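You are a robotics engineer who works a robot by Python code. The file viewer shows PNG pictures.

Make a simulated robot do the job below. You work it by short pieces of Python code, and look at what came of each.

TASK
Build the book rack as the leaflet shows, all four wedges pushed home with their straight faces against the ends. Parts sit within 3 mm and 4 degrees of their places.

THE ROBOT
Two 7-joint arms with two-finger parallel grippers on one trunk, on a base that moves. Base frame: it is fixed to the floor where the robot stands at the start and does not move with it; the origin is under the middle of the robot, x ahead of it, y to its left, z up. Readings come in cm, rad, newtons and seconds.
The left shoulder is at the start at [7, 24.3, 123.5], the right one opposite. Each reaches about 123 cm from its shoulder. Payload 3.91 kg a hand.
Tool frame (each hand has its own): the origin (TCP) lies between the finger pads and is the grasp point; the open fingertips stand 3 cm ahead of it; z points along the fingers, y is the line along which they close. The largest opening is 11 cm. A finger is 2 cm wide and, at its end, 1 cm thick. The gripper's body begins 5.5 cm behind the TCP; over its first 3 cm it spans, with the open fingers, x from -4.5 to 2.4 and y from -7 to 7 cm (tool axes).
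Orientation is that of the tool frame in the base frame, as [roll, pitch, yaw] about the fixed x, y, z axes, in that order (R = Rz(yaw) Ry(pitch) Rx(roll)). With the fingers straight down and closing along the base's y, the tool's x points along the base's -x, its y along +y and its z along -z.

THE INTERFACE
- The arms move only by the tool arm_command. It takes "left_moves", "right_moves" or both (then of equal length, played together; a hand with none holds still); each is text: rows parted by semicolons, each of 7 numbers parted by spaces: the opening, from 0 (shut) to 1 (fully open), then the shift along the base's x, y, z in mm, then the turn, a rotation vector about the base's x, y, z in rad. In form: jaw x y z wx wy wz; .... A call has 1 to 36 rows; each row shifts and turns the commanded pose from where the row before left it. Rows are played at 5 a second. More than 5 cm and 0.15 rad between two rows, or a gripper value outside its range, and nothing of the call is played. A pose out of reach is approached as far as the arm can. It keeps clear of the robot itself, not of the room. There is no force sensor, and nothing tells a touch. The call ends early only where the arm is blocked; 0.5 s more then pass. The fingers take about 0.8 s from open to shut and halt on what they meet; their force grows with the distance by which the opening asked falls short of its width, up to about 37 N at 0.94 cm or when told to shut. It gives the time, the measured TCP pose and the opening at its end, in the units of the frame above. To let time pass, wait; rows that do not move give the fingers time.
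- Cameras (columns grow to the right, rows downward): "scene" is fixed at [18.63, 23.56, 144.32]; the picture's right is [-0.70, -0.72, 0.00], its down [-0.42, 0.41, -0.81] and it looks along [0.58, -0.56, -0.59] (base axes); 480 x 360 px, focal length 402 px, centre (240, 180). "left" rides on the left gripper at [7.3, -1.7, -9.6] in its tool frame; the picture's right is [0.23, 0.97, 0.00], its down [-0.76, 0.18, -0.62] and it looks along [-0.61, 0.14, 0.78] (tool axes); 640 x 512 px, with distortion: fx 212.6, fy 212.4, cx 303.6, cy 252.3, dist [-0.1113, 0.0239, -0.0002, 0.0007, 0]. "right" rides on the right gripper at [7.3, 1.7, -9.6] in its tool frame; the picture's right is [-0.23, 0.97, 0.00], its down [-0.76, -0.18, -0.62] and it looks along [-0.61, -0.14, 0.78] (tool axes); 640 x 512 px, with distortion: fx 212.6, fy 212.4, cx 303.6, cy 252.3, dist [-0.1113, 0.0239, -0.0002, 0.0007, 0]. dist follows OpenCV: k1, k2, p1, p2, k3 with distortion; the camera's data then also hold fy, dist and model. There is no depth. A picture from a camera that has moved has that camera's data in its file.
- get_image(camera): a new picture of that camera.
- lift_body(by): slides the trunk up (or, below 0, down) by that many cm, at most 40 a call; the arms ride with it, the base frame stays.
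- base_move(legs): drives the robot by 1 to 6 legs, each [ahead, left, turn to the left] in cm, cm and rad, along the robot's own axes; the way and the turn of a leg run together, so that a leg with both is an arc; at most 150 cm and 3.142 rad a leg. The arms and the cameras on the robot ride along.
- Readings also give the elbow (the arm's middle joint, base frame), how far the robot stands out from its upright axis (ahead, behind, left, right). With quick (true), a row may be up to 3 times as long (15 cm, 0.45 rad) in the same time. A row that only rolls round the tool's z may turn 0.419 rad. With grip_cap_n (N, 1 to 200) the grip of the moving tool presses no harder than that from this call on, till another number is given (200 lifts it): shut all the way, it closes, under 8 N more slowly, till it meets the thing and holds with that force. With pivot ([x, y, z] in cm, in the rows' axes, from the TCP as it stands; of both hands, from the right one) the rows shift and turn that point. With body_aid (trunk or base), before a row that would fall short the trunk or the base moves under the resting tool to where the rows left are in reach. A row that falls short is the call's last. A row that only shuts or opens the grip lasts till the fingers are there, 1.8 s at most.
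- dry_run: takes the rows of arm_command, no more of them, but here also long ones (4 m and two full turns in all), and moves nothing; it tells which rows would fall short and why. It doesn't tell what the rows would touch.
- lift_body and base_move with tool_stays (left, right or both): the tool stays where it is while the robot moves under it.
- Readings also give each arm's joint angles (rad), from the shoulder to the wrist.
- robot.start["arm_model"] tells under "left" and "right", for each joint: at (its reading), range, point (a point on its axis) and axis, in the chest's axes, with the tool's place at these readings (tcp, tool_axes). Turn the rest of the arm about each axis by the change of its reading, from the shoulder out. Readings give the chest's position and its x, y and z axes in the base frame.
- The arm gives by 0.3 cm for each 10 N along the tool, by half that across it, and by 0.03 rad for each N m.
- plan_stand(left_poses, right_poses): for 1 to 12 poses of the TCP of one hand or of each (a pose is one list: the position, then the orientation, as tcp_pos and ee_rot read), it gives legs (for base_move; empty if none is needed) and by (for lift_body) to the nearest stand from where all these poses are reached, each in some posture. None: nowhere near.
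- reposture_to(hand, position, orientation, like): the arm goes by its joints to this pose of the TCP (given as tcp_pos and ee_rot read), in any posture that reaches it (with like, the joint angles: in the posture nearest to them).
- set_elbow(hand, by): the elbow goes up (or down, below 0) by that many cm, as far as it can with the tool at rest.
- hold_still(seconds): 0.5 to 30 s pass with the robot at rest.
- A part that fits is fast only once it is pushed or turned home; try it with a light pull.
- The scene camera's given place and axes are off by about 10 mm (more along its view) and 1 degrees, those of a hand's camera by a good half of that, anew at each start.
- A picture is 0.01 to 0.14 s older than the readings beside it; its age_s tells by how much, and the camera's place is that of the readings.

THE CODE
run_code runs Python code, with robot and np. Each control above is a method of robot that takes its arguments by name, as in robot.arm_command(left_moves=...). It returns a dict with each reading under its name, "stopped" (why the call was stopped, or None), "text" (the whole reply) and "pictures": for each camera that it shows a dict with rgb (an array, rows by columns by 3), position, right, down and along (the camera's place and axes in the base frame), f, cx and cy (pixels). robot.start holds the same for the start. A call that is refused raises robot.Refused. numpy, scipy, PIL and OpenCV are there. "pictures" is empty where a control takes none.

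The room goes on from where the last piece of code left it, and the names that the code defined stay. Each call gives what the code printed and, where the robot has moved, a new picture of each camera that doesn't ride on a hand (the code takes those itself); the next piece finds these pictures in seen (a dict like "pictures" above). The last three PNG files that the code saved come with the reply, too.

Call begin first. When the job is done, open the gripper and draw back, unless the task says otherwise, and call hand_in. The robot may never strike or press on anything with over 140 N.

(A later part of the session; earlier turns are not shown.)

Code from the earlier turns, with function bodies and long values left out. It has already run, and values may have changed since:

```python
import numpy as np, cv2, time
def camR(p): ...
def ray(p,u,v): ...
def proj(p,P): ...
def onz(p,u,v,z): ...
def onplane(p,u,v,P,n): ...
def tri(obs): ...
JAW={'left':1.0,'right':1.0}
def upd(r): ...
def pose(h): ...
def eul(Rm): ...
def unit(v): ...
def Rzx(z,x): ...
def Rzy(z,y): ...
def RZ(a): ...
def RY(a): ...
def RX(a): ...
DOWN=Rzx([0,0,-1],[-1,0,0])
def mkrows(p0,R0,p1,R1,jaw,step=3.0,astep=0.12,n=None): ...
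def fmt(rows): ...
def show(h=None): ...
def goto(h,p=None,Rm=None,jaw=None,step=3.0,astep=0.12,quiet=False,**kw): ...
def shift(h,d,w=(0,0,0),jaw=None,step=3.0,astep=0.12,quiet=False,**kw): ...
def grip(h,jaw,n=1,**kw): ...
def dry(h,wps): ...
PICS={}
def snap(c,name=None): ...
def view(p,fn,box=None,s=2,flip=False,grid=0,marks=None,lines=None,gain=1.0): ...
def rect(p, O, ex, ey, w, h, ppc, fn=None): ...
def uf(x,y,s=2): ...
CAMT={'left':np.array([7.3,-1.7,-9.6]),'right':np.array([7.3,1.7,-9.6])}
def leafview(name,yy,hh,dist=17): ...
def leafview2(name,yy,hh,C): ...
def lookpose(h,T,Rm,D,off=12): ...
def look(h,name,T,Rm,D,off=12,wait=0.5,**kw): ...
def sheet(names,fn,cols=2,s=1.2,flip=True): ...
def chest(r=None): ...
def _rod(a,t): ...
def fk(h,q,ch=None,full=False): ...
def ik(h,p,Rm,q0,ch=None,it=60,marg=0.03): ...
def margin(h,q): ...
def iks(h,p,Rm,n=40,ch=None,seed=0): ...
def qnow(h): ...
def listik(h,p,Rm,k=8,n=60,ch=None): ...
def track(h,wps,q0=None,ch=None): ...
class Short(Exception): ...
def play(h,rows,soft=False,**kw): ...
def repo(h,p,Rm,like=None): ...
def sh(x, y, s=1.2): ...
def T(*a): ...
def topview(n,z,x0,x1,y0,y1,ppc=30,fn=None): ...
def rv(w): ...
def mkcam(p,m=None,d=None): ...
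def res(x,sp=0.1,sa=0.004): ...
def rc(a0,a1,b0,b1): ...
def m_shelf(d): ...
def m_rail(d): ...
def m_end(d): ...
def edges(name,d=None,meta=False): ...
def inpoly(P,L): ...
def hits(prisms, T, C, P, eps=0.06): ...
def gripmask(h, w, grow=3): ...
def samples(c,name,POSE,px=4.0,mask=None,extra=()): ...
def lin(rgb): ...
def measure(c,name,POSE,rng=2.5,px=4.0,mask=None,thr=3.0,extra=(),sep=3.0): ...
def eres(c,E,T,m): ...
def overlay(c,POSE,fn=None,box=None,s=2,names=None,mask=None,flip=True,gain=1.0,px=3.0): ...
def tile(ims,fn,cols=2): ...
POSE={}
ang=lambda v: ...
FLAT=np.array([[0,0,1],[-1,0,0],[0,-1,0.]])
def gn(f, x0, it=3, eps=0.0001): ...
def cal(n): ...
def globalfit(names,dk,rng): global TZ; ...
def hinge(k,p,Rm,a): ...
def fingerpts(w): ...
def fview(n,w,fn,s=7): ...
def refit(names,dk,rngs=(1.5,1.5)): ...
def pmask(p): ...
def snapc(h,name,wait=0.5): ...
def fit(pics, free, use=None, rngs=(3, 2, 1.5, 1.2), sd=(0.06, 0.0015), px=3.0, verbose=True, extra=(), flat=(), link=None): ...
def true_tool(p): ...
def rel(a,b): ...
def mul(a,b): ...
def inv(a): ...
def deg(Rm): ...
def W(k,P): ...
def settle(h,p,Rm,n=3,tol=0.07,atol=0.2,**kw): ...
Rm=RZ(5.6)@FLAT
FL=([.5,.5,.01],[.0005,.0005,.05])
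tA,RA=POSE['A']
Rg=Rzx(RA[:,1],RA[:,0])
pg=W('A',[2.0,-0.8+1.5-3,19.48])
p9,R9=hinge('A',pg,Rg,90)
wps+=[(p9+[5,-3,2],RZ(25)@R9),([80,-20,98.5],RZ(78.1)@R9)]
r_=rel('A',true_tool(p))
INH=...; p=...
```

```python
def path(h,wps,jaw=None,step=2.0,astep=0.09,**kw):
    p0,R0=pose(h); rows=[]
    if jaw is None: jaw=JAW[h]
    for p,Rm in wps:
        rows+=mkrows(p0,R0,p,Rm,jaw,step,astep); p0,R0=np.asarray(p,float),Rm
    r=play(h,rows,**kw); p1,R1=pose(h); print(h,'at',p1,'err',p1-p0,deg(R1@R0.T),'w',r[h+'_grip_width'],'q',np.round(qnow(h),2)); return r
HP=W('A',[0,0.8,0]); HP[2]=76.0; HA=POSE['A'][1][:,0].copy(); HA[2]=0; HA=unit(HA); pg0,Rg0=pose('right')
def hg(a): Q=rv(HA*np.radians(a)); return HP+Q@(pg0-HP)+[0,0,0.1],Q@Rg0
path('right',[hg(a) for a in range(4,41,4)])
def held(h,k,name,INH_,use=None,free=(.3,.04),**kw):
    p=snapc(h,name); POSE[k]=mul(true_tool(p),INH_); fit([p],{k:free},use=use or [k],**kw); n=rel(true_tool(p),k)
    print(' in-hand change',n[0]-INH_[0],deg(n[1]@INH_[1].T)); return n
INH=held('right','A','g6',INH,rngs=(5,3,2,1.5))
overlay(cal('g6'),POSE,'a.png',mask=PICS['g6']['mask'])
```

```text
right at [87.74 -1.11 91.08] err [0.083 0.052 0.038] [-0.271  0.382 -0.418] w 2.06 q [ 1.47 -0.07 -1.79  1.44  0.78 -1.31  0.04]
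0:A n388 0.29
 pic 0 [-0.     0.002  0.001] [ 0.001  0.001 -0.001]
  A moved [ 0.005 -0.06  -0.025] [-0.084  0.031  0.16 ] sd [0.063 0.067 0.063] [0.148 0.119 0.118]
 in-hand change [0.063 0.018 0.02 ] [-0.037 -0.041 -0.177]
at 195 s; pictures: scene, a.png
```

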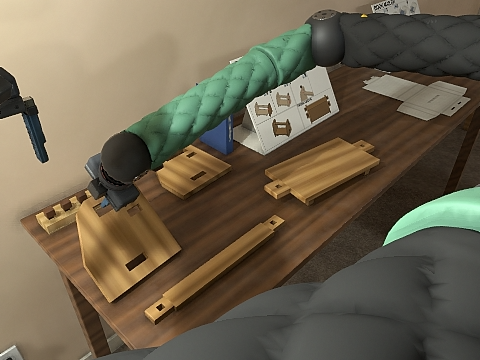

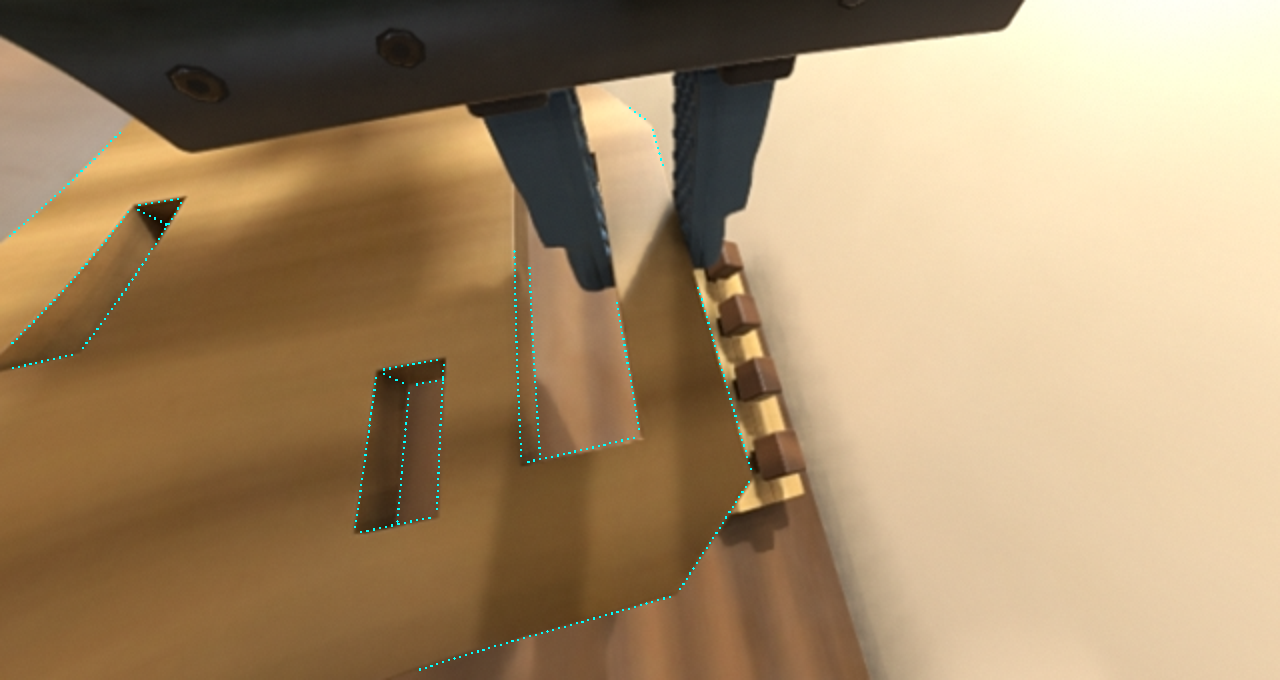

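```python
RS=RZ(np.degrees(np.arctan2(POSE['shelf'][1][1,0],POSE['shelf'][1][0,0])))
def toolfor(T,INH_): return mul(T,inv(INH_))
p9,R9=hg(90)
tgt=toolfor((np.array([78.8,-20,78.5]),RS),INH)
wps=[hg(a) for a in range(45,76,5)]+[(p9+[4,-2,2.5],RZ(15)@R9),(p9+[6,-6,2.5],RZ(35)@R9),tgt]
path('right',wps,step=1.5,astep=0.07)
INH=held('right','A','g7',INH,use=['A','rail','B'],rngs=(5,3,2,1.5))
print(POSE['A'][0],deg(POSE['A'][1]@RS.T))
overlay(cal('g7'),POSE,'a.png',mask=PICS['g7']['mask'])
```

```text
right at [ 80.52 -22.69  97.88] err [ 0.013 -0.223 -0.143] [0.286 0.155 0.474] w 2.06 q [ 1.68  0.47 -2.23  1.84 -1.81 -0.63  1.71]
0:A n389 0.31
 pic 0 [ 0.001 -0.001 -0.   ] [-0.    -0.001  0.   ]
  A moved [-0.03   0.017  0.004] [-0.16   0.14  -0.244] sd [0.068 0.067 0.059] [0.141 0.11  0.194]
 in-hand change [-0.033 -0.004  0.014] [-0.173  0.245  0.123]
[ 78.726 -20.169  78.416] [-0.107  0.263  0.116]
at 203 s; pictures: scene, a.png
```

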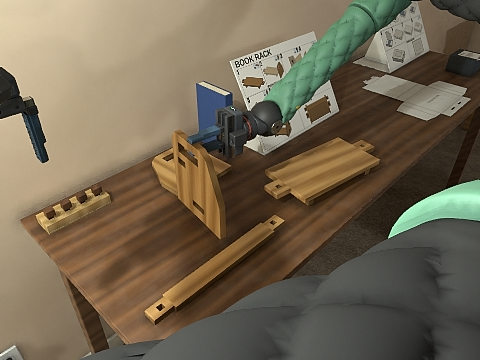

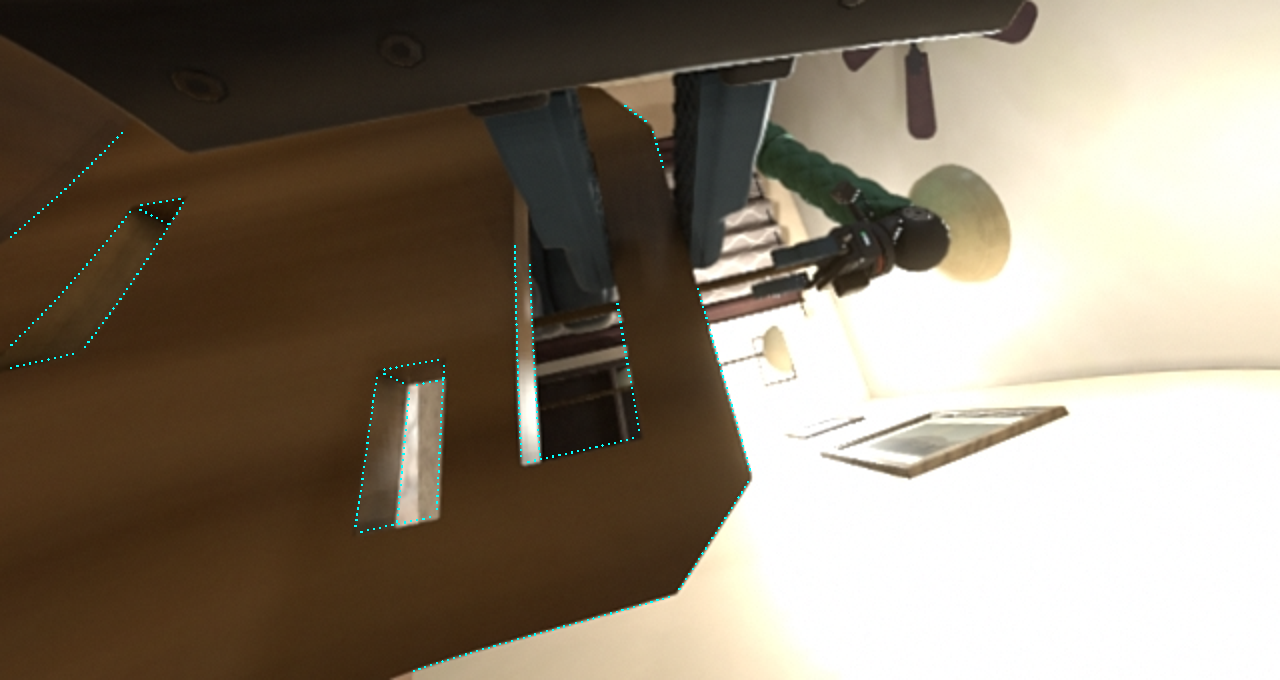

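```python
ZT=4.42
def SF(X,Y,Z): return W('shelf',[X,Y,Z])
tgt=toolfor((SF(0,23,-ZT+2.6),RS),INH); tgt2=toolfor((SF(0,15.8,-ZT),RS),INH)
track('right',[tgt,tgt2]); dry('right',[tgt,tgt2])
Rl=RS@RZ(-90)@RY(-72)@DOWN
Cl=SF(0,21.6+19,-ZT+8); pl=Cl-Rl@CAMT['left']; print(pl,Rl)
track('left',[([78,0,106],RZ(-60)@RY(-30)@DOWN),(pl+[1,8,8],Rl),(pl,Rl)])
```

```text
ok [ 1.78  0.71 -2.41  1.99 -2.01 -0.73  1.79] minmarg 0.16 el [ 58. -92. 131.]
ok [ 1.8   0.79 -2.51  1.98 -2.13 -0.82  1.85] minmarg 0.05 el [ 56. -95. 131.]
every row is in reach
[ 75.892 -29.324  87.971] [[ 0.034  0.994 -0.105]
 [ 0.307 -0.111 -0.945]
 [-0.951  0.    -0.309]]
ok [ 1.8   1.26 -1.86  2.06  1.74 -0.97 -0.31] minmarg 0.39 el [ 36.  41. 127.]
ok [ 1.21  0.99 -1.54  1.89  2.6  -0.74 -1.51] minmarg 0.26 el [ 47.  34. 112.]
ok [ 1.13  0.85 -1.59  1.84  2.55 -0.61 -1.56] minmarg 0.28 el [ 51.  28. 107.]
at 203 s; pictures: scene
```

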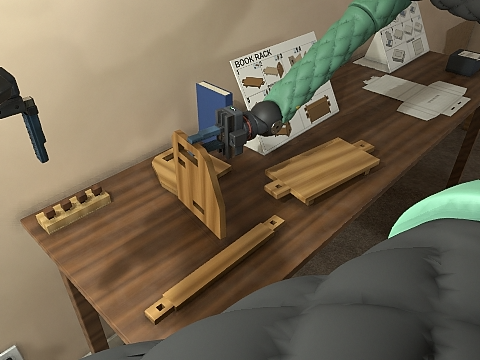

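```python
r=upd(robot.set_elbow(hand='right',by=-12)); show('right')
path('right',[tgt],step=1.5)
path('left',[([78,0,106],RZ(-60)@RY(-30)@DOWN),(pl+[1,8,8],Rl),(pl+[0,2,0],Rl)],step=3,astep=0.12)
pr=snapc('right','a1r'); p=snapc('left','a1l',0)
POSE['A']=mul(true_tool(pr),INH)
fit([p,pr],{'A':(.3,.02),'shelf':FL},use=['A','shelf','rail'],rngs=(4,3,2,1.5))
t_,R_=rel('shelf','A'); print(t_,deg(R_))
overlay(cal(p),POSE,'a.png',mask=p['mask'])
```

```text
right p [ 80.51 -22.65  97.87] z [0.108 0.994 0.005] x [ 0.994 -0.108 -0.005] w 2.06 q [ 1.42  0.59 -1.88  1.84 -2.22 -0.38  1.96] el [ 63. -86. 116.]
right at [ 75.34 -37.68  98.29] err [0.123 0.164 0.177] [0.07  0.303 0.115] w 2.06 q [ 1.55  0.86 -2.06  2.02 -2.33 -0.5   2.03]
left at [ 75.74 -27.23  88.09] err [-0.152  0.094  0.119] [ 0.487 -0.101  0.023] w 10.99 q [ 1.04  0.91 -1.46  1.88  2.45 -0.67 -1.48]
0:A n238 0.15 | 0:shelf n14 0.10 | 0:rail n135 0.15 | 1:A n427 0.35 | 1:rail n25 0.39
 pic 0 [-0.027  0.061  0.04 ] [ 0.069 -0.022  0.031]
 pic 1 [0.05  0.047 0.039] [ 0.057 -0.002 -0.05 ]
  A moved [0.074 0.08  0.03 ] [ 0.149 -0.094  0.236] sd [0.019 0.016 0.012] [0.096 0.067 0.127]
  shelf moved [-0.008 -0.071  0.   ] [-0.001  0.001  0.327] sd [0.5   0.459 0.01 ] [0.029 0.029 2.74 ]
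[ 0.178 23.149 -1.579] [ 0.144  0.07  -0.433]
at 213 s; pictures: scene, a.png
```

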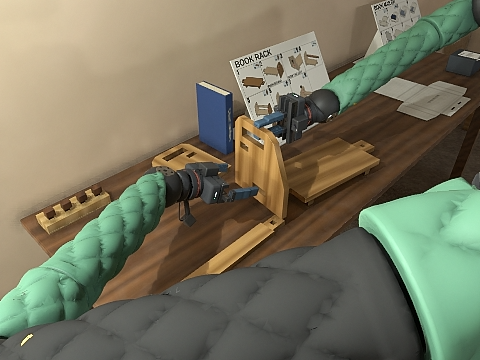

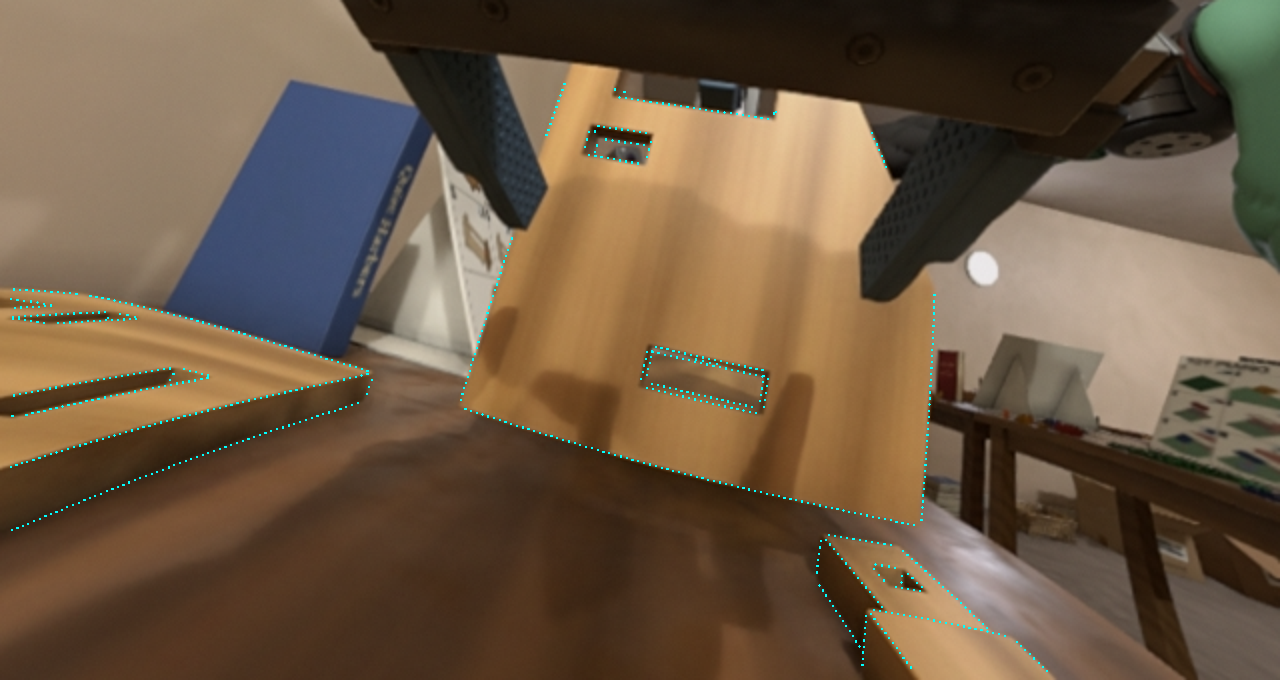

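```python
POSE['shelf']=(np.array([70.975,-58.171,80.418]),RS.copy())
overlay(cal('a1r'),POSE,'b.png',mask=PICS['a1r']['mask'])
Rl2=RS@RZ(-20)@RY(-58)@DOWN
pl2=lookpose('left',SF(-3,20,0),Rl2,25,8); print(pl2,pl2+Rl2@CAMT['left'],pl2-19*Rl2[:,2])
track('left',[(pl+[-6,10,8],RS@RZ(-60)@RY(-65)@DOWN),(pl2+[-3,6,4],Rl2),(pl2,Rl2)])
print(fk('right',qnow('right'),full=True)[2])
```

```text
[ 61.254 -31.633  91.69 ] [ 49.737 -27.827  90.586] [ 46.814 -24.482 101.758]
ok [ 1.89  1.04 -2.4   2.26  1.9   0.1  -0.55] minmarg 0.16 el [ 45.  35. 130.]
FAIL [ 1.8   0.64 -2.54  2.48  2.83  1.18 -1.  ] minmarg 0.03 el [ 60.  21. 130.]
FAIL [ 1.76  0.5  -2.54  2.48  2.83  1.32 -0.94] minmarg 0.03 el [ 64.  14. 129.]
[[ 16.235 -50.014 123.496]
 [ 16.245 -58.674 123.52 ]
 [ 26.842 -70.965 123.214]
 [ 53.994 -97.477 120.725]
 [ 62.111 -85.433 113.105]
 [ 72.434 -56.469  98.72 ]
 [ 73.077 -51.006  98.712]]
at 213 s; pictures: b.png
```

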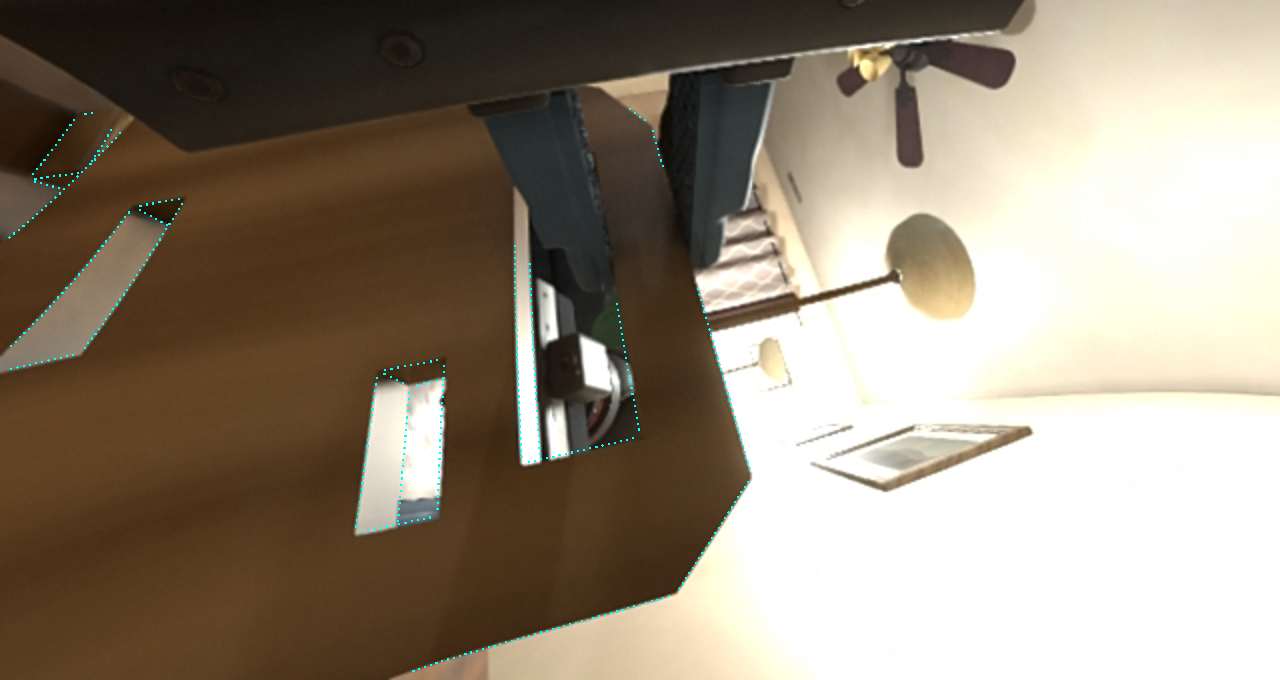

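```python
Rl2=RS@RZ(-15)@RY(-25)@DOWN
Cl=SF(-22,15,16); pl2=Cl-Rl2@CAMT['left']; print(pl2,rel('shelf',(pl2,Rl2))[0],pl2-19*Rl2[:,2])
wps=[(pl+[-2,12,12],RS@RZ(-60)@RY(-45)@DOWN),(pl2+[-2,14,6],Rl2),(pl2+[-2,0,2],Rl2)]
track('left',wps); dry('left',wps)
```

```text
[ 61.327 -43.133  90.803] [-11.251  13.88   10.385] [ 53.848 -40.21  108.022]
ok [ 1.8   1.09 -2.05  2.21  1.55 -0.5  -0.09] minmarg 0.30 el [ 44.  36. 128.]
FAIL [ 1.57  0.71 -1.82  2.48  0.93 -1.37  1.49] minmarg 0.03 el [ 60.  22. 122.]
ok [ 1.49  0.38 -1.81  2.32  0.88 -1.45  1.65] minmarg 0.05 el [ 67.   7. 118.]
every row is in reach
at 213 s; pictures: scene
```

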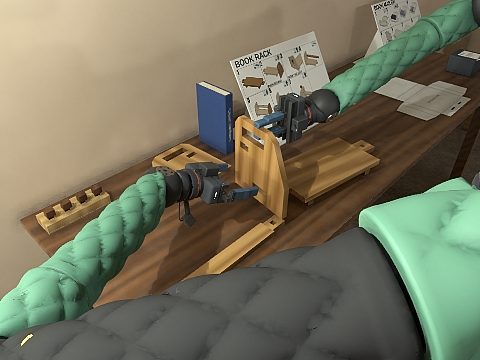

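```python
wps=[(pl+[-2,12,12],RS@RZ(-60)@RY(-45)@DOWN),(pl2+[0,20,14],RS@RZ(-30)@RY(-15)@DOWN),(pl2+[-2,8,8],RS@RZ(-15)@RY(-15)@DOWN),(pl2+[-2,0,2],Rl2)]
dry('left',wps)
path('left',wps,step=3,astep=0.12)
pr=snapc('right','a2r'); p=snapc('left','a2l',0)
POSE['A']=mul(true_tool(pr),INH)
fit([p,pr],{'A':(.3,.02),'shelf':([.1,.1,.01],[.0005,.0005,.005])},use=['A','shelf','rail'],rngs=(4,3,2,1.5))
t_,R_=rel('shelf','A'); print(t_,deg(R_))
overlay(cal(p),POSE,'a.png',mask=p['mask'])
```

```text
every row is in reach
left at [ 59.25 -43.19  92.95] err [-0.077 -0.057  0.147] [ 0.    -0.226 -0.079] w 10.99 q [ 1.64  0.35 -1.92  2.35  0.92 -1.35  1.75]
0:A n74 0.17 | 0:shelf n262 0.24 | 0:rail n251 0.25 | 1:A n401 0.33 | 1:rail n18 0.13
 pic 0 [ 0.055 -0.061  0.113] [ 0.026 -0.014 -0.05 ]
 pic 1 [-0.03   0.137  0.031] [ 0.09   0.024 -0.035]
  A moved [-0.023  0.172  0.033] [ 0.084 -0.023  0.307] sd [0.048 0.027 0.042] [0.104 0.1   0.114]
  shelf moved [ 0.027  0.017 -0.001] [ 0.001 -0.001  0.04 ] sd [0.033 0.047 0.01 ] [0.028 0.028 0.089]
[ 0.109 22.937 -1.594] [ 0.179  0.124 -0.077]
at 218 s; pictures: scene, a.png
```

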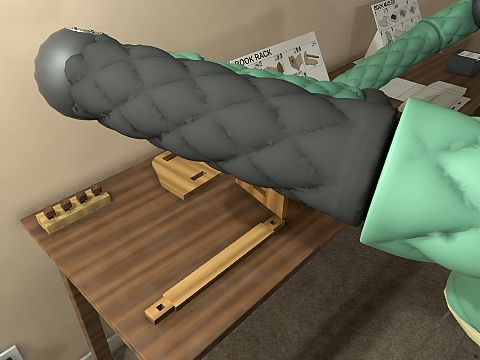

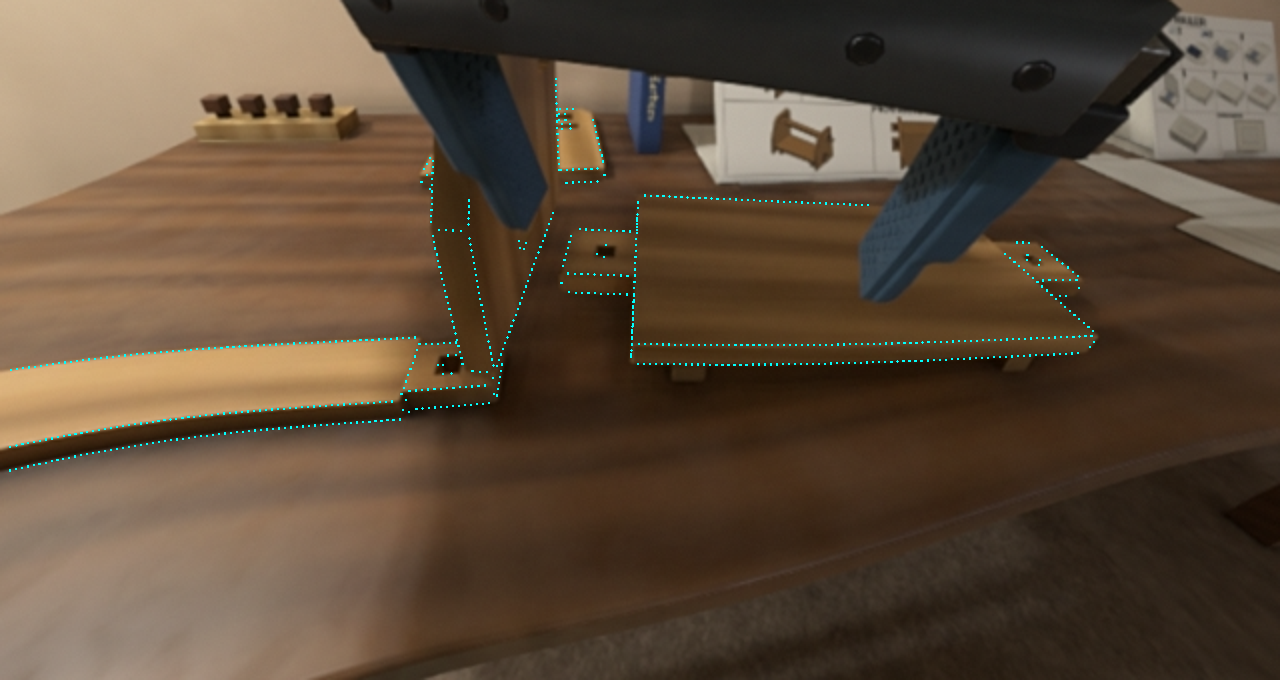

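```python
def movepart(h,k,T,step=0.6,astep=0.04,**kw):
    # move hand so that part k goes from its fitted pose to T
    p0,R0=pose(h); dR=T[1]@POSE[k][1].T
    return goto(h,T[0]+dR@(p0-POSE[k][0]),dR@R0,step=step,astep=astep,quiet=True,**kw)
def inshelf(X,Y,Z,Rm=np.eye(3)): return mul(POSE['shelf'],(np.array([X,Y,Z],float),Rm))
SFL=([.15,.15,.01],[.0005,.0005,.008])
def estA(tag,rngs=(3,2,1.5,1.2),verbose=False):
    global INH
    pr=snapc('right',tag+'r'); p=snapc('left',tag+'l',0)
    POSE['A']=mul(true_tool(pr),INH); s0=POSE['shelf']
    fit([p,pr],{'A':(.3,.02),'shelf':SFL},use=['A','shelf','rail'],rngs=rngs,verbose=verbose)
    n=rel(true_tool(pr),'A'); t_,R_=rel('shelf','A'); ds=rel(s0,'shelf')
    print('A in shelf',t_,deg(R_),'mortise',t_+R_@[0,-.8,3.616],'| shelf moved',ds[0],deg(ds[1])[2].round(2),'| slip',n[0]-INH[0],deg(n[1]@INH[1].T)); INH=n
    return t_,R_
INH=rel(true_tool('a2r'),'A')
movepart('right','A',inshelf(0,21.1,-1.9)); estA('a3')
movepart('right','A',inshelf(0,21.05,-ZT+0.3)); estA('a4',verbose=True)
overlay(cal('a4l'),POSE,'a.png',mask=PICS['a4l']['mask'],box=(300,100,480,280),s=6,gain=1.6)
overlay(cal('a4r'),POSE,'b.png',mask=PICS['a4r']['mask'],box=(480,110,640,320),s=5,gain=1.6)
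```

```text
A in shelf [-0.114 21.429 -1.962] [ 0.147  0.096 -0.047] mortise [-0.109 20.62   1.652] | shelf moved [-0.006 -0.02  -0.001] -0.04 | slip [0.004 0.001 0.001] [ 0.009  0.011 -0.016]
0:A n82 0.18 | 0:shelf n218 0.18 | 0:rail n258 0.24 | 1:A n340 0.28 | 1:shelf n60 0.21
 pic 0 [ 0.11  -0.077  0.064] [ 0.077 -0.034 -0.035]
 pic 1 [-0.057  0.088  0.079] [ 0.06   0.049 -0.015]
  A moved [-0.107  0.088  0.091] [-0.006  0.156 -0.231] sd [0.036 0.032 0.036] [0.121 0.108 0.122]
  shelf moved [-0.004 -0.054 -0.001] [-0.012 -0.001 -0.033] sd [0.033 0.036 0.01 ] [0.028 0.028 0.09 ]
A in shelf [ 0.018 20.988 -4.116] [-0.307  0.005  0.134] mortise [ 0.02  20.207 -0.496] | shelf moved [ 0.002 -0.054 -0.001] -0.03 | slip [-0.031 -0.008 -0.024] [-0.077  0.215  0.1  ]
at 223 s; pictures: scene, a.png, b.png
```

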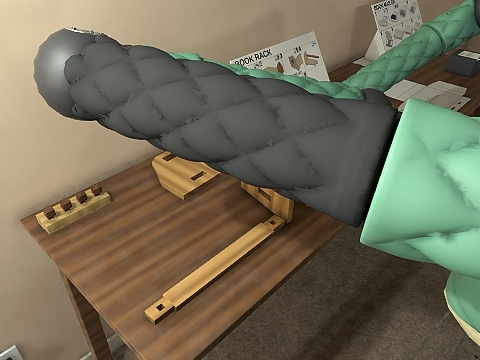

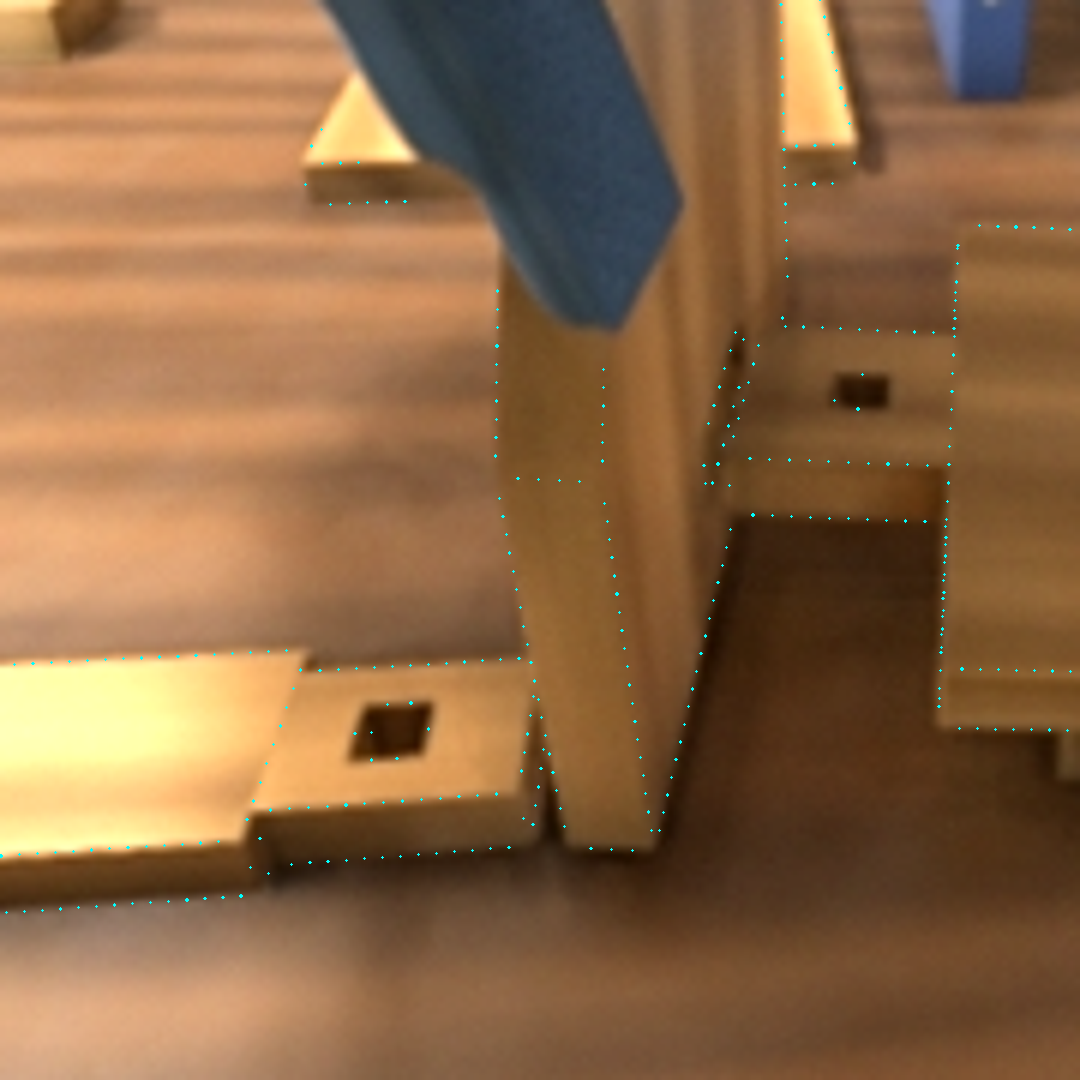

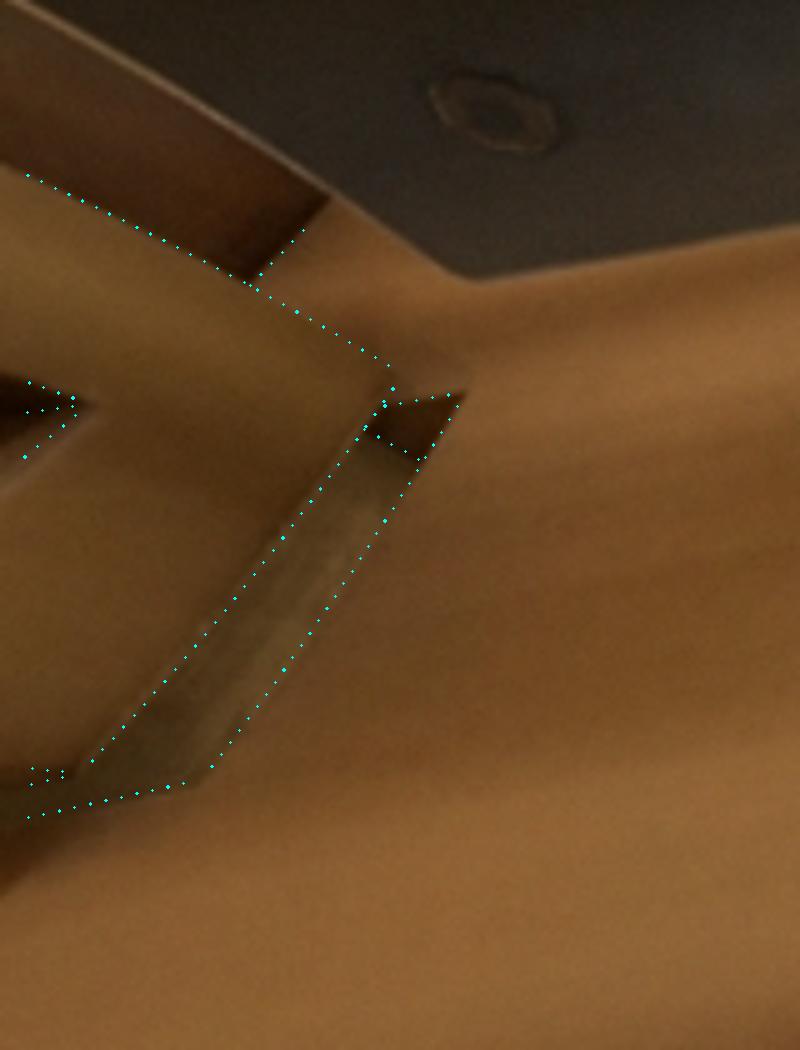

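```python
movepart('right','A',inshelf(0,20.8,-ZT-0.02),step=0.15); estA('a5'); print(POSE['A'][0], deg(POSE['A'][1]@RS.T), PICS['a5r']['d'])
```

```text
A in shelf [-0.089 20.71  -4.349] [-0.33   0.11  -0.098] mortise [-0.083 19.93  -0.729] | shelf moved [-0.025 -0.015  0.001] 0.02 | slip [-0.015 -0.006 -0.011] [-0.042  0.241  0.039]
[ 73.17 -37.65  76.06] [-0.338  0.145 -0.113] [0.013 0.104 0.046 0.001 0.    0.   ]
at 224 s; pictures: scene
```

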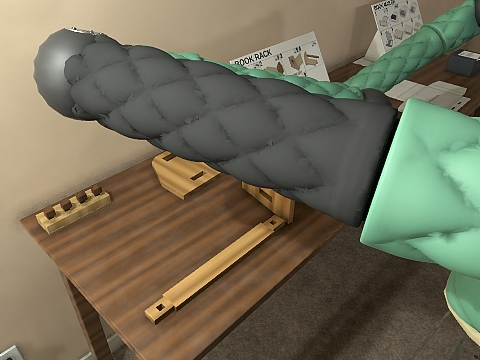

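```python
def edgeres(n,k,rng=1.5):
    c=cal(n); m=measure(c,k,POSE,rng=rng,mask=c.get('mask'),px=3); 
    if m is None: return
    E,I=edges(k,meta=True); r=eres(c,E,POSE[k],m)
    for i in np.unique(m['idx']):
        s=m['idx']==i
        if s.sum()>2: print(n,k,I[i],E[i,0],E[i,1],'n',s.sum(),'r %.2f sd %.2f'%(np.median(r[s]),r[s].std()),'g %.0f'%np.median(m['g'][s]))
edgeres('a5r','A'); edgeres('a5r','shelf'); edgeres('a5l','A'); edgeres('a5l','shelf')
```

```text
a5r A (0, 0, 0, 0) [-9.014 -0.8    0.   ] [10.023 -0.8    0.   ] n 4 r -0.61 sd 0.05 g 10
a5r A (0, 0, 1, 0) [10.023 -0.8    0.   ] [10.023 -0.8   18.545] n 45 r 0.06 sd 0.14 g 64
a5r A (0, 0, 2, 0) [10.023 -0.8   18.545] [ 8.481 -0.8   20.543] n 22 r -0.49 sd 0.20 g 90
a5r A (0, 0, 3, 0) [ 8.481 -0.8   20.543] [-2.065 -0.8   20.543] n 39 r 0.07 sd 0.23 g 89
a5r A (0, 0, 4, 0) [-2.065 -0.8   20.543] [-4.543 -0.8   19.034] n 5 r 0.13 sd 0.05 g 39
a5r A (0, 1, 1, 0) [ 2.532 -0.8    2.783] [ 2.532 -0.8    4.449] n 8 r 0.39 sd 0.10 g 4
a5r A (0, 1, 2, 0) [ 2.532 -0.8    4.449] [-2.532 -0.8    4.449] n 19 r -0.62 sd 0.34 g 4
a5r A (0, 2, 0, 0) [ 4.573 -0.8   12.404] [ 7.832 -0.8   12.404] n 23 r 0.07 sd 0.32 g 7
a5r A (0, 2, 0, 1) [ 4.573  0.8   12.404] [ 7.832  0.8   12.404] n 22 r -0.55 sd 0.15 g 64
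a5r A (0, 2, 0, 2) [ 4.573  0.8   12.404] [ 4.573 -0.8   12.404] n 4 r 0.81 sd 0.58 g 9
a5r A (0, 2, 2, 0) [ 7.832 -0.8   14.066] [ 4.573 -0.8   14.066] n 21 r -1.35 sd 0.20 g 93
a5r A (0, 2, 3, 0) [ 4.573 -0.8   14.066] [ 4.573 -0.8   12.404] n 10 r -0.14 sd 0.14 g 6
a5r A (0, 2, 3, 1) [ 4.573  0.8   14.066] [ 4.573  0.8   12.404] n 5 r -0.39 sd 0.06 g 73
a5r A (0, 3, 0, 0) [-1.203 -0.8   15.849] [ 7.185 -0.8   15.849] n 35 r -0.09 sd 0.16 g 22
a5r A (0, 3, 0, 1) [-1.203  0.8   15.849] [ 7.185  0.8   15.849] n 32 r 0.12 sd 0.18 g 38
a5r A (0, 3, 1, 0) [ 7.185 -0.8   15.849] [ 7.185 -0.8   18.424] n 18 r -1.35 sd 0.13 g 13
a5r A (0, 3, 2, 0) [ 7.185 -0.8   18.424] [-1.203 -0.8   18.424] n 21 r -0.84 sd 0.57 g 10
a5r shelf (1, 0, 1, 0) [ 2.497 14.982  0.   ] [ 2.497 19.683  0.   ] n 5 r 0.28 sd 0.18 g 6
a5r shelf (1, 0, 2, 0) [ 2.497 19.683  0.   ] [-2.497 19.683  0.   ] n 31 r 0.93 sd 0.55 g 5
a5r shelf (1, 0, 2, 2) [ 2.497 19.683 -1.6  ] [ 2.497 19.683  0.   ] n 6 r -1.21 sd 0.07 g 4
a5r shelf (1, 0, 3, 0) [-2.497 19.683  0.   ] [-2.497 14.982  0.   ] n 23 r 0.12 sd 0.18 g 10
a5r shelf (1, 1, 2, 0) [ 0.653 17.751  0.   ] [-0.653 17.751  0.   ] n 9 r -0.24 sd 0.20 g 4
a5r shelf (1, 1, 3, 0) [-0.653 17.751  0.   ] [-0.653 16.431  0.   ] n 8 r -0.08 sd 0.07 g 10
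a5l A (0, 0, 0, 0) [-9.014 -0.8    0.   ] [10.023 -0.8    0.   ] n 17 r 0.12 sd 0.10 g 12
a5l A (0, 0, 0, 2) [-9.014  0.8    0.   ] [-9.014 -0.8    0.   ] n 3 r 0.08 sd 0.13 g 13
a5l A (0, 0, 1, 0) [10.023 -0.8    0.   ] [10.023 -0.8   18.545] n 15 r 0.16 sd 0.09 g 26
a5l A (0, 0, 5, 0) [-4.543 -0.8   19.034] [-9.014 -0.8    9.038] n 3 r -0.11 sd 0.09 g 5
a5l A (0, 0, 5, 1) [-4.543  0.8   19.034] [-9.014  0.8    9.038] n 9 r 0.57 sd 0.17 g 6
a5l A (0, 0, 6, 0) [-9.014 -0.8    9.038] [-9.014 -0.8    0.   ] n 13 r -0.17 sd 0.39 g 4
a5l A (0, 0, 6, 1) [-9.014  0.8    9.038] [-9.014  0.8    0.   ] n 17 r -0.03 sd 0.31 g 14
a5l A (0, 1, 2, 0) [ 2.532 -0.8    4.449] [-2.532 -0.8    4.449] n 5 r -0.41 sd 0.20 g 12
a5l shelf (0, 0, 0, 0) [ -7.981 -14.992   0.   ] [  7.981 -14.992   0.   ] n 18 r -0.13 sd 0.23 g 9
a5l shelf (0, 0, 1, 0) [  7.981 -14.992   0.   ] [ 7.981 14.992  0.   ] n 34 r -0.11 sd 0.64 g 6
a5l shelf (0, 0, 2, 0) [ 7.981 14.992  0.   ] [-7.981 14.992  0.   ] n 8 r -0.22 sd 0.37 g 6
a5l shelf (0, 0, 3, 0) [-7.981 14.992  0.   ] [ -7.981 -14.992   0.   ] n 59 r -1.25 sd 0.45 g 9
a5l shelf (0, 0, 3, 1) [-7.981 14.992 -1.6  ] [ -7.981 -14.992  -1.6  ] n 74 r 0.04 sd 0.26 g 15
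a5l shelf (1, 0, 1, 0) [ 2.497 14.982  0.   ] [ 2.497 19.683  0.   ] n 8 r 0.13 sd 0.14 g 6
a5l shelf (1, 0, 3, 0) [-2.497 19.683  0.   ] [-2.497 14.982  0.   ] n 5 r 0.27 sd 0.22 g 6
a5l shelf (1, 0, 3, 1) [-2.497 19.683 -1.6  ] [-2.497 14.982 -1.6  ] n 10 r 0.06 sd 0.15 g 10
a5l shelf (2, 0, 0, 0) [ -2.497 -19.683   0.   ] [  2.497 -19.683   0.   ] n 8 r -0.08 sd 0.07 g 22
a5l shelf (2, 0, 1, 0) [  2.497 -19.683   0.   ] [  2.497 -14.982   0.   ] n 3 r -0.10 sd 0.05 g 8
a5l shelf (2, 0, 3, 0) [ -2.497 -14.982   0.   ] [ -2.497 -19.683   0.   ] n 6 r -0.21 sd 0.19 g 20
at 224 s; pictures: none, as the robot has not moved
```

```python
def sshift(h,d,w=(0,0,0),**kw):   # shift in shelf axes
    Rs_=POSE['shelf'][1]; return shift(h,Rs_@np.asarray(d,float),Rs_@np.radians(w),quiet=True,**kw)
for i,d in enumerate([(0.08,0,-.05),(0,0,-.05),(0,0,-.05)]):
    sshift('right',d); estA('a6'); print('   tool',true_tool('a6r')[0],PICS['a6r']['tp'])
```

```text
A in shelf [-0.107 20.72  -4.386] [-0.133  0.217 -0.003] mortise [-0.094 19.928 -0.768] | shelf moved [ 0.017  0.005 -0.001] -0.09 | slip [-0.038 -0.006 -0.042] [-0.149 -0.062  0.125]
   tool [ 74.976 -40.142  95.516] [ 75.02 -40.26  95.44]
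A in shelf [-0.091 20.721 -4.379] [-0.14   0.259  0.002] mortise [-0.074 19.929 -0.761] | shelf moved [-0.001  0.004 -0.002] 0.01 | slip [-0.032 -0.003 -0.031] [-0.075 -0.131  0.103]
   tool [ 74.994 -40.134  95.514] [ 75.03 -40.26  95.44]
A in shelf [-0.068 20.729 -4.385] [-0.11   0.209 -0.031] mortise [-0.056 19.936 -0.768] | shelf moved [-0.001 -0.002 -0.001] 0.02 | slip [ 0.01   0.003 -0.001] [ 0.017  0.016 -0.048]
   tool [ 74.998 -40.129  95.507] [ 75.03 -40.26  95.44]
at 227 s; pictures: scene
```

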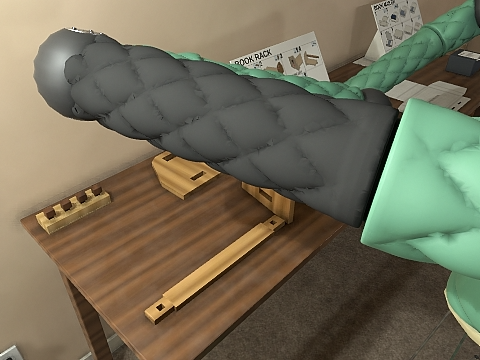

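```python
sshift('right',(0.04,-0.2,0.07),step=0.1); estA('a7')
sshift('right',(0,-0.35,0),step=0.1); estA('a8')
tile([overlay(cal('a8l'),POSE,None,mask=PICS['a8l']['mask'],box=(320,130,420,250),s=7,gain=1.8),view('a8r',None,box=(530,150,640,270),s=7,gain=2,flip=True)],'a.png')
```

```text
A in shelf [-0.058 20.717 -4.371] [0.26  0.159 0.118] mortise [-0.046 19.901 -0.759] | shelf moved [ 0.001  0.033 -0.001] -0.0 | slip [-0.005 -0.002 -0.013] [-0.062  0.034  0.02 ]
A in shelf [ 0.014 20.495 -4.393] [ 0.416  0.049 -0.091] mortise [ 0.016 19.669 -0.782] | shelf moved [ 0.004 -0.024  0.   ] 0.02 | slip [ 0.016  0.006 -0.037] [-0.158  0.072 -0.073]
at 230 s; pictures: scene, a.png
```

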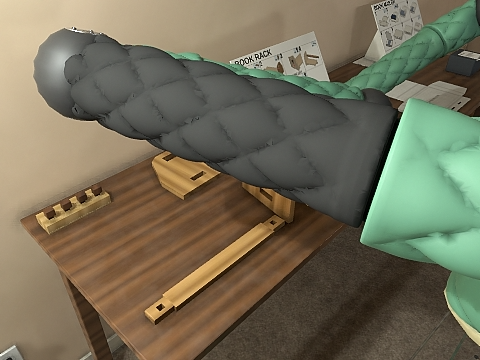

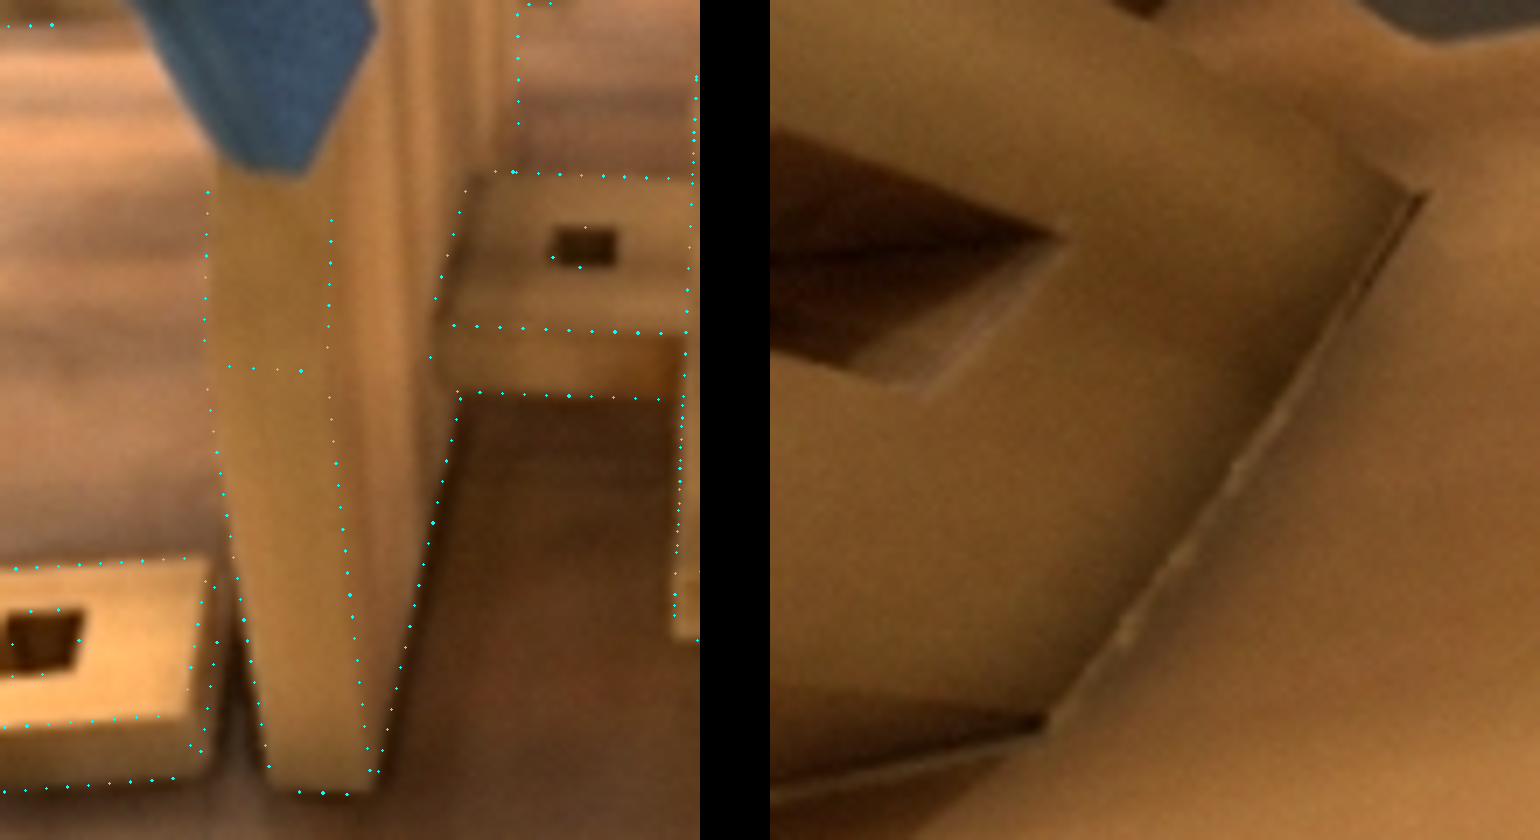

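```python
S_before=POSE['shelf']
sshift('right',(0,-0.4,0),step=0.1); estA('a9'); print(rel(S_before,'shelf')[0])
tile([overlay(cal('a9l'),POSE,None,mask=PICS['a9l']['mask'],box=(320,130,420,250),s=7,gain=1.8),view('a9r',None,box=(530,150,640,270),s=7,gain=2,flip=True)],'a.png')
```

```text
A in shelf [-0.052 20.201 -4.385] [ 0.706  0.248 -0.002] mortise [-0.036 19.356 -0.779] | shelf moved [ 0.015  0.013 -0.   ] -0.13 | slip [-0.033 -0.01   0.213] [0.638 0.049 0.125]
[ 0.015  0.013 -0.   ]
at 231 s; pictures: scene, a.png
```

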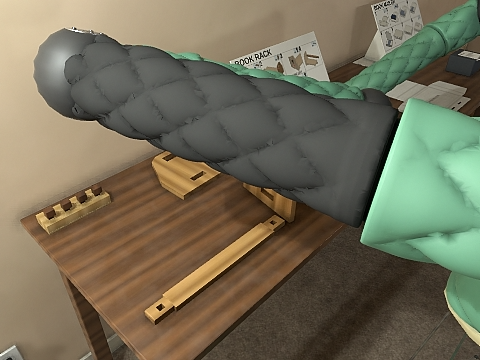

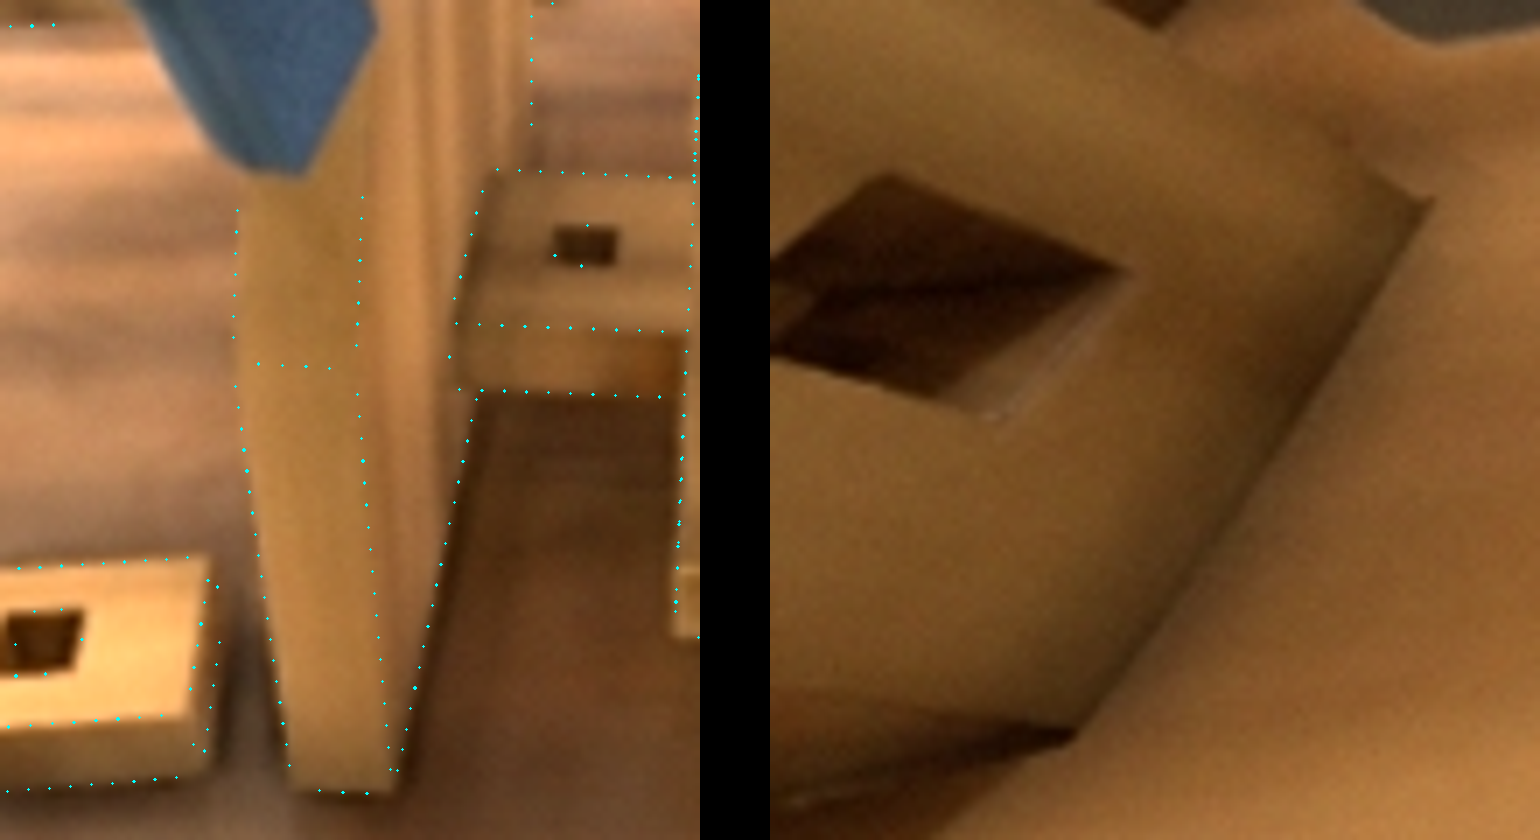

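```python
sshift('right',(0,-0.4,0.03),(-0.6,0,0),step=0.15); t_,R_=estA('a10',rngs=(5,3,2,1.5))
for i in range(3):
    dd=deg(R_)
    if abs(dd[0])>1.6 or np.linalg.norm(rel(S_before,'shelf')[0])>0.5: break
    sshift('right',(-0.5*t_[0],-0.9,0),(-0.7*dd[0],0,-0.7*dd[2]),step=0.2); t_,R_=estA('a10',rngs=(5,3,2,1.5))
print(rel(S_before,'shelf')[0])
tile([overlay(cal('a10l'),POSE,None,mask=PICS['a10l']['mask'],box=(290,120,420,250),s=6,gain=1.8),overlay(cal('a10r'),POSE,None,mask=PICS['a10r']['mask'],box=(510,140,640,270),s=6,gain=2)],'a.png')
```

```text
A in shelf [-0.058 19.579 -4.393] [0.101 0.142 0.07 ] mortise [-0.048 18.773 -0.778] | shelf moved [ 0.016 -0.056 -0.002] 0.04 | slip [0.007 0.002 0.033] [ 0.061  0.01  -0.016]
A in shelf [-0.013 18.785 -4.383] [0.592 0.146 0.387] mortise [ 0.002 17.947 -0.775] | shelf moved [0.    0.025 0.002] -0.06 | slip [0.023 0.003 0.083] [ 0.388 -0.233 -0.082]
A in shelf [ 0.012 17.905 -4.395] [ 0.503  0.064 -0.453] mortise [ 0.01  17.073 -0.786] | shelf moved [ 0.02  -0.091  0.   ] -0.07 | slip [0.014 0.006 0.04 ] [ 0.041  0.161 -0.039]
A in shelf [-0.03  16.773 -4.417] [0.043 0.08  0.076] mortise [-0.024 15.97  -0.802] | shelf moved [0.013 0.082 0.   ] 0.01 | slip [-0.002 -0.003  0.016] [ 0.091 -0.031  0.01 ]
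[ 0.063 -0.027 -0.   ]
at 238 s; pictures: scene, a.png
```

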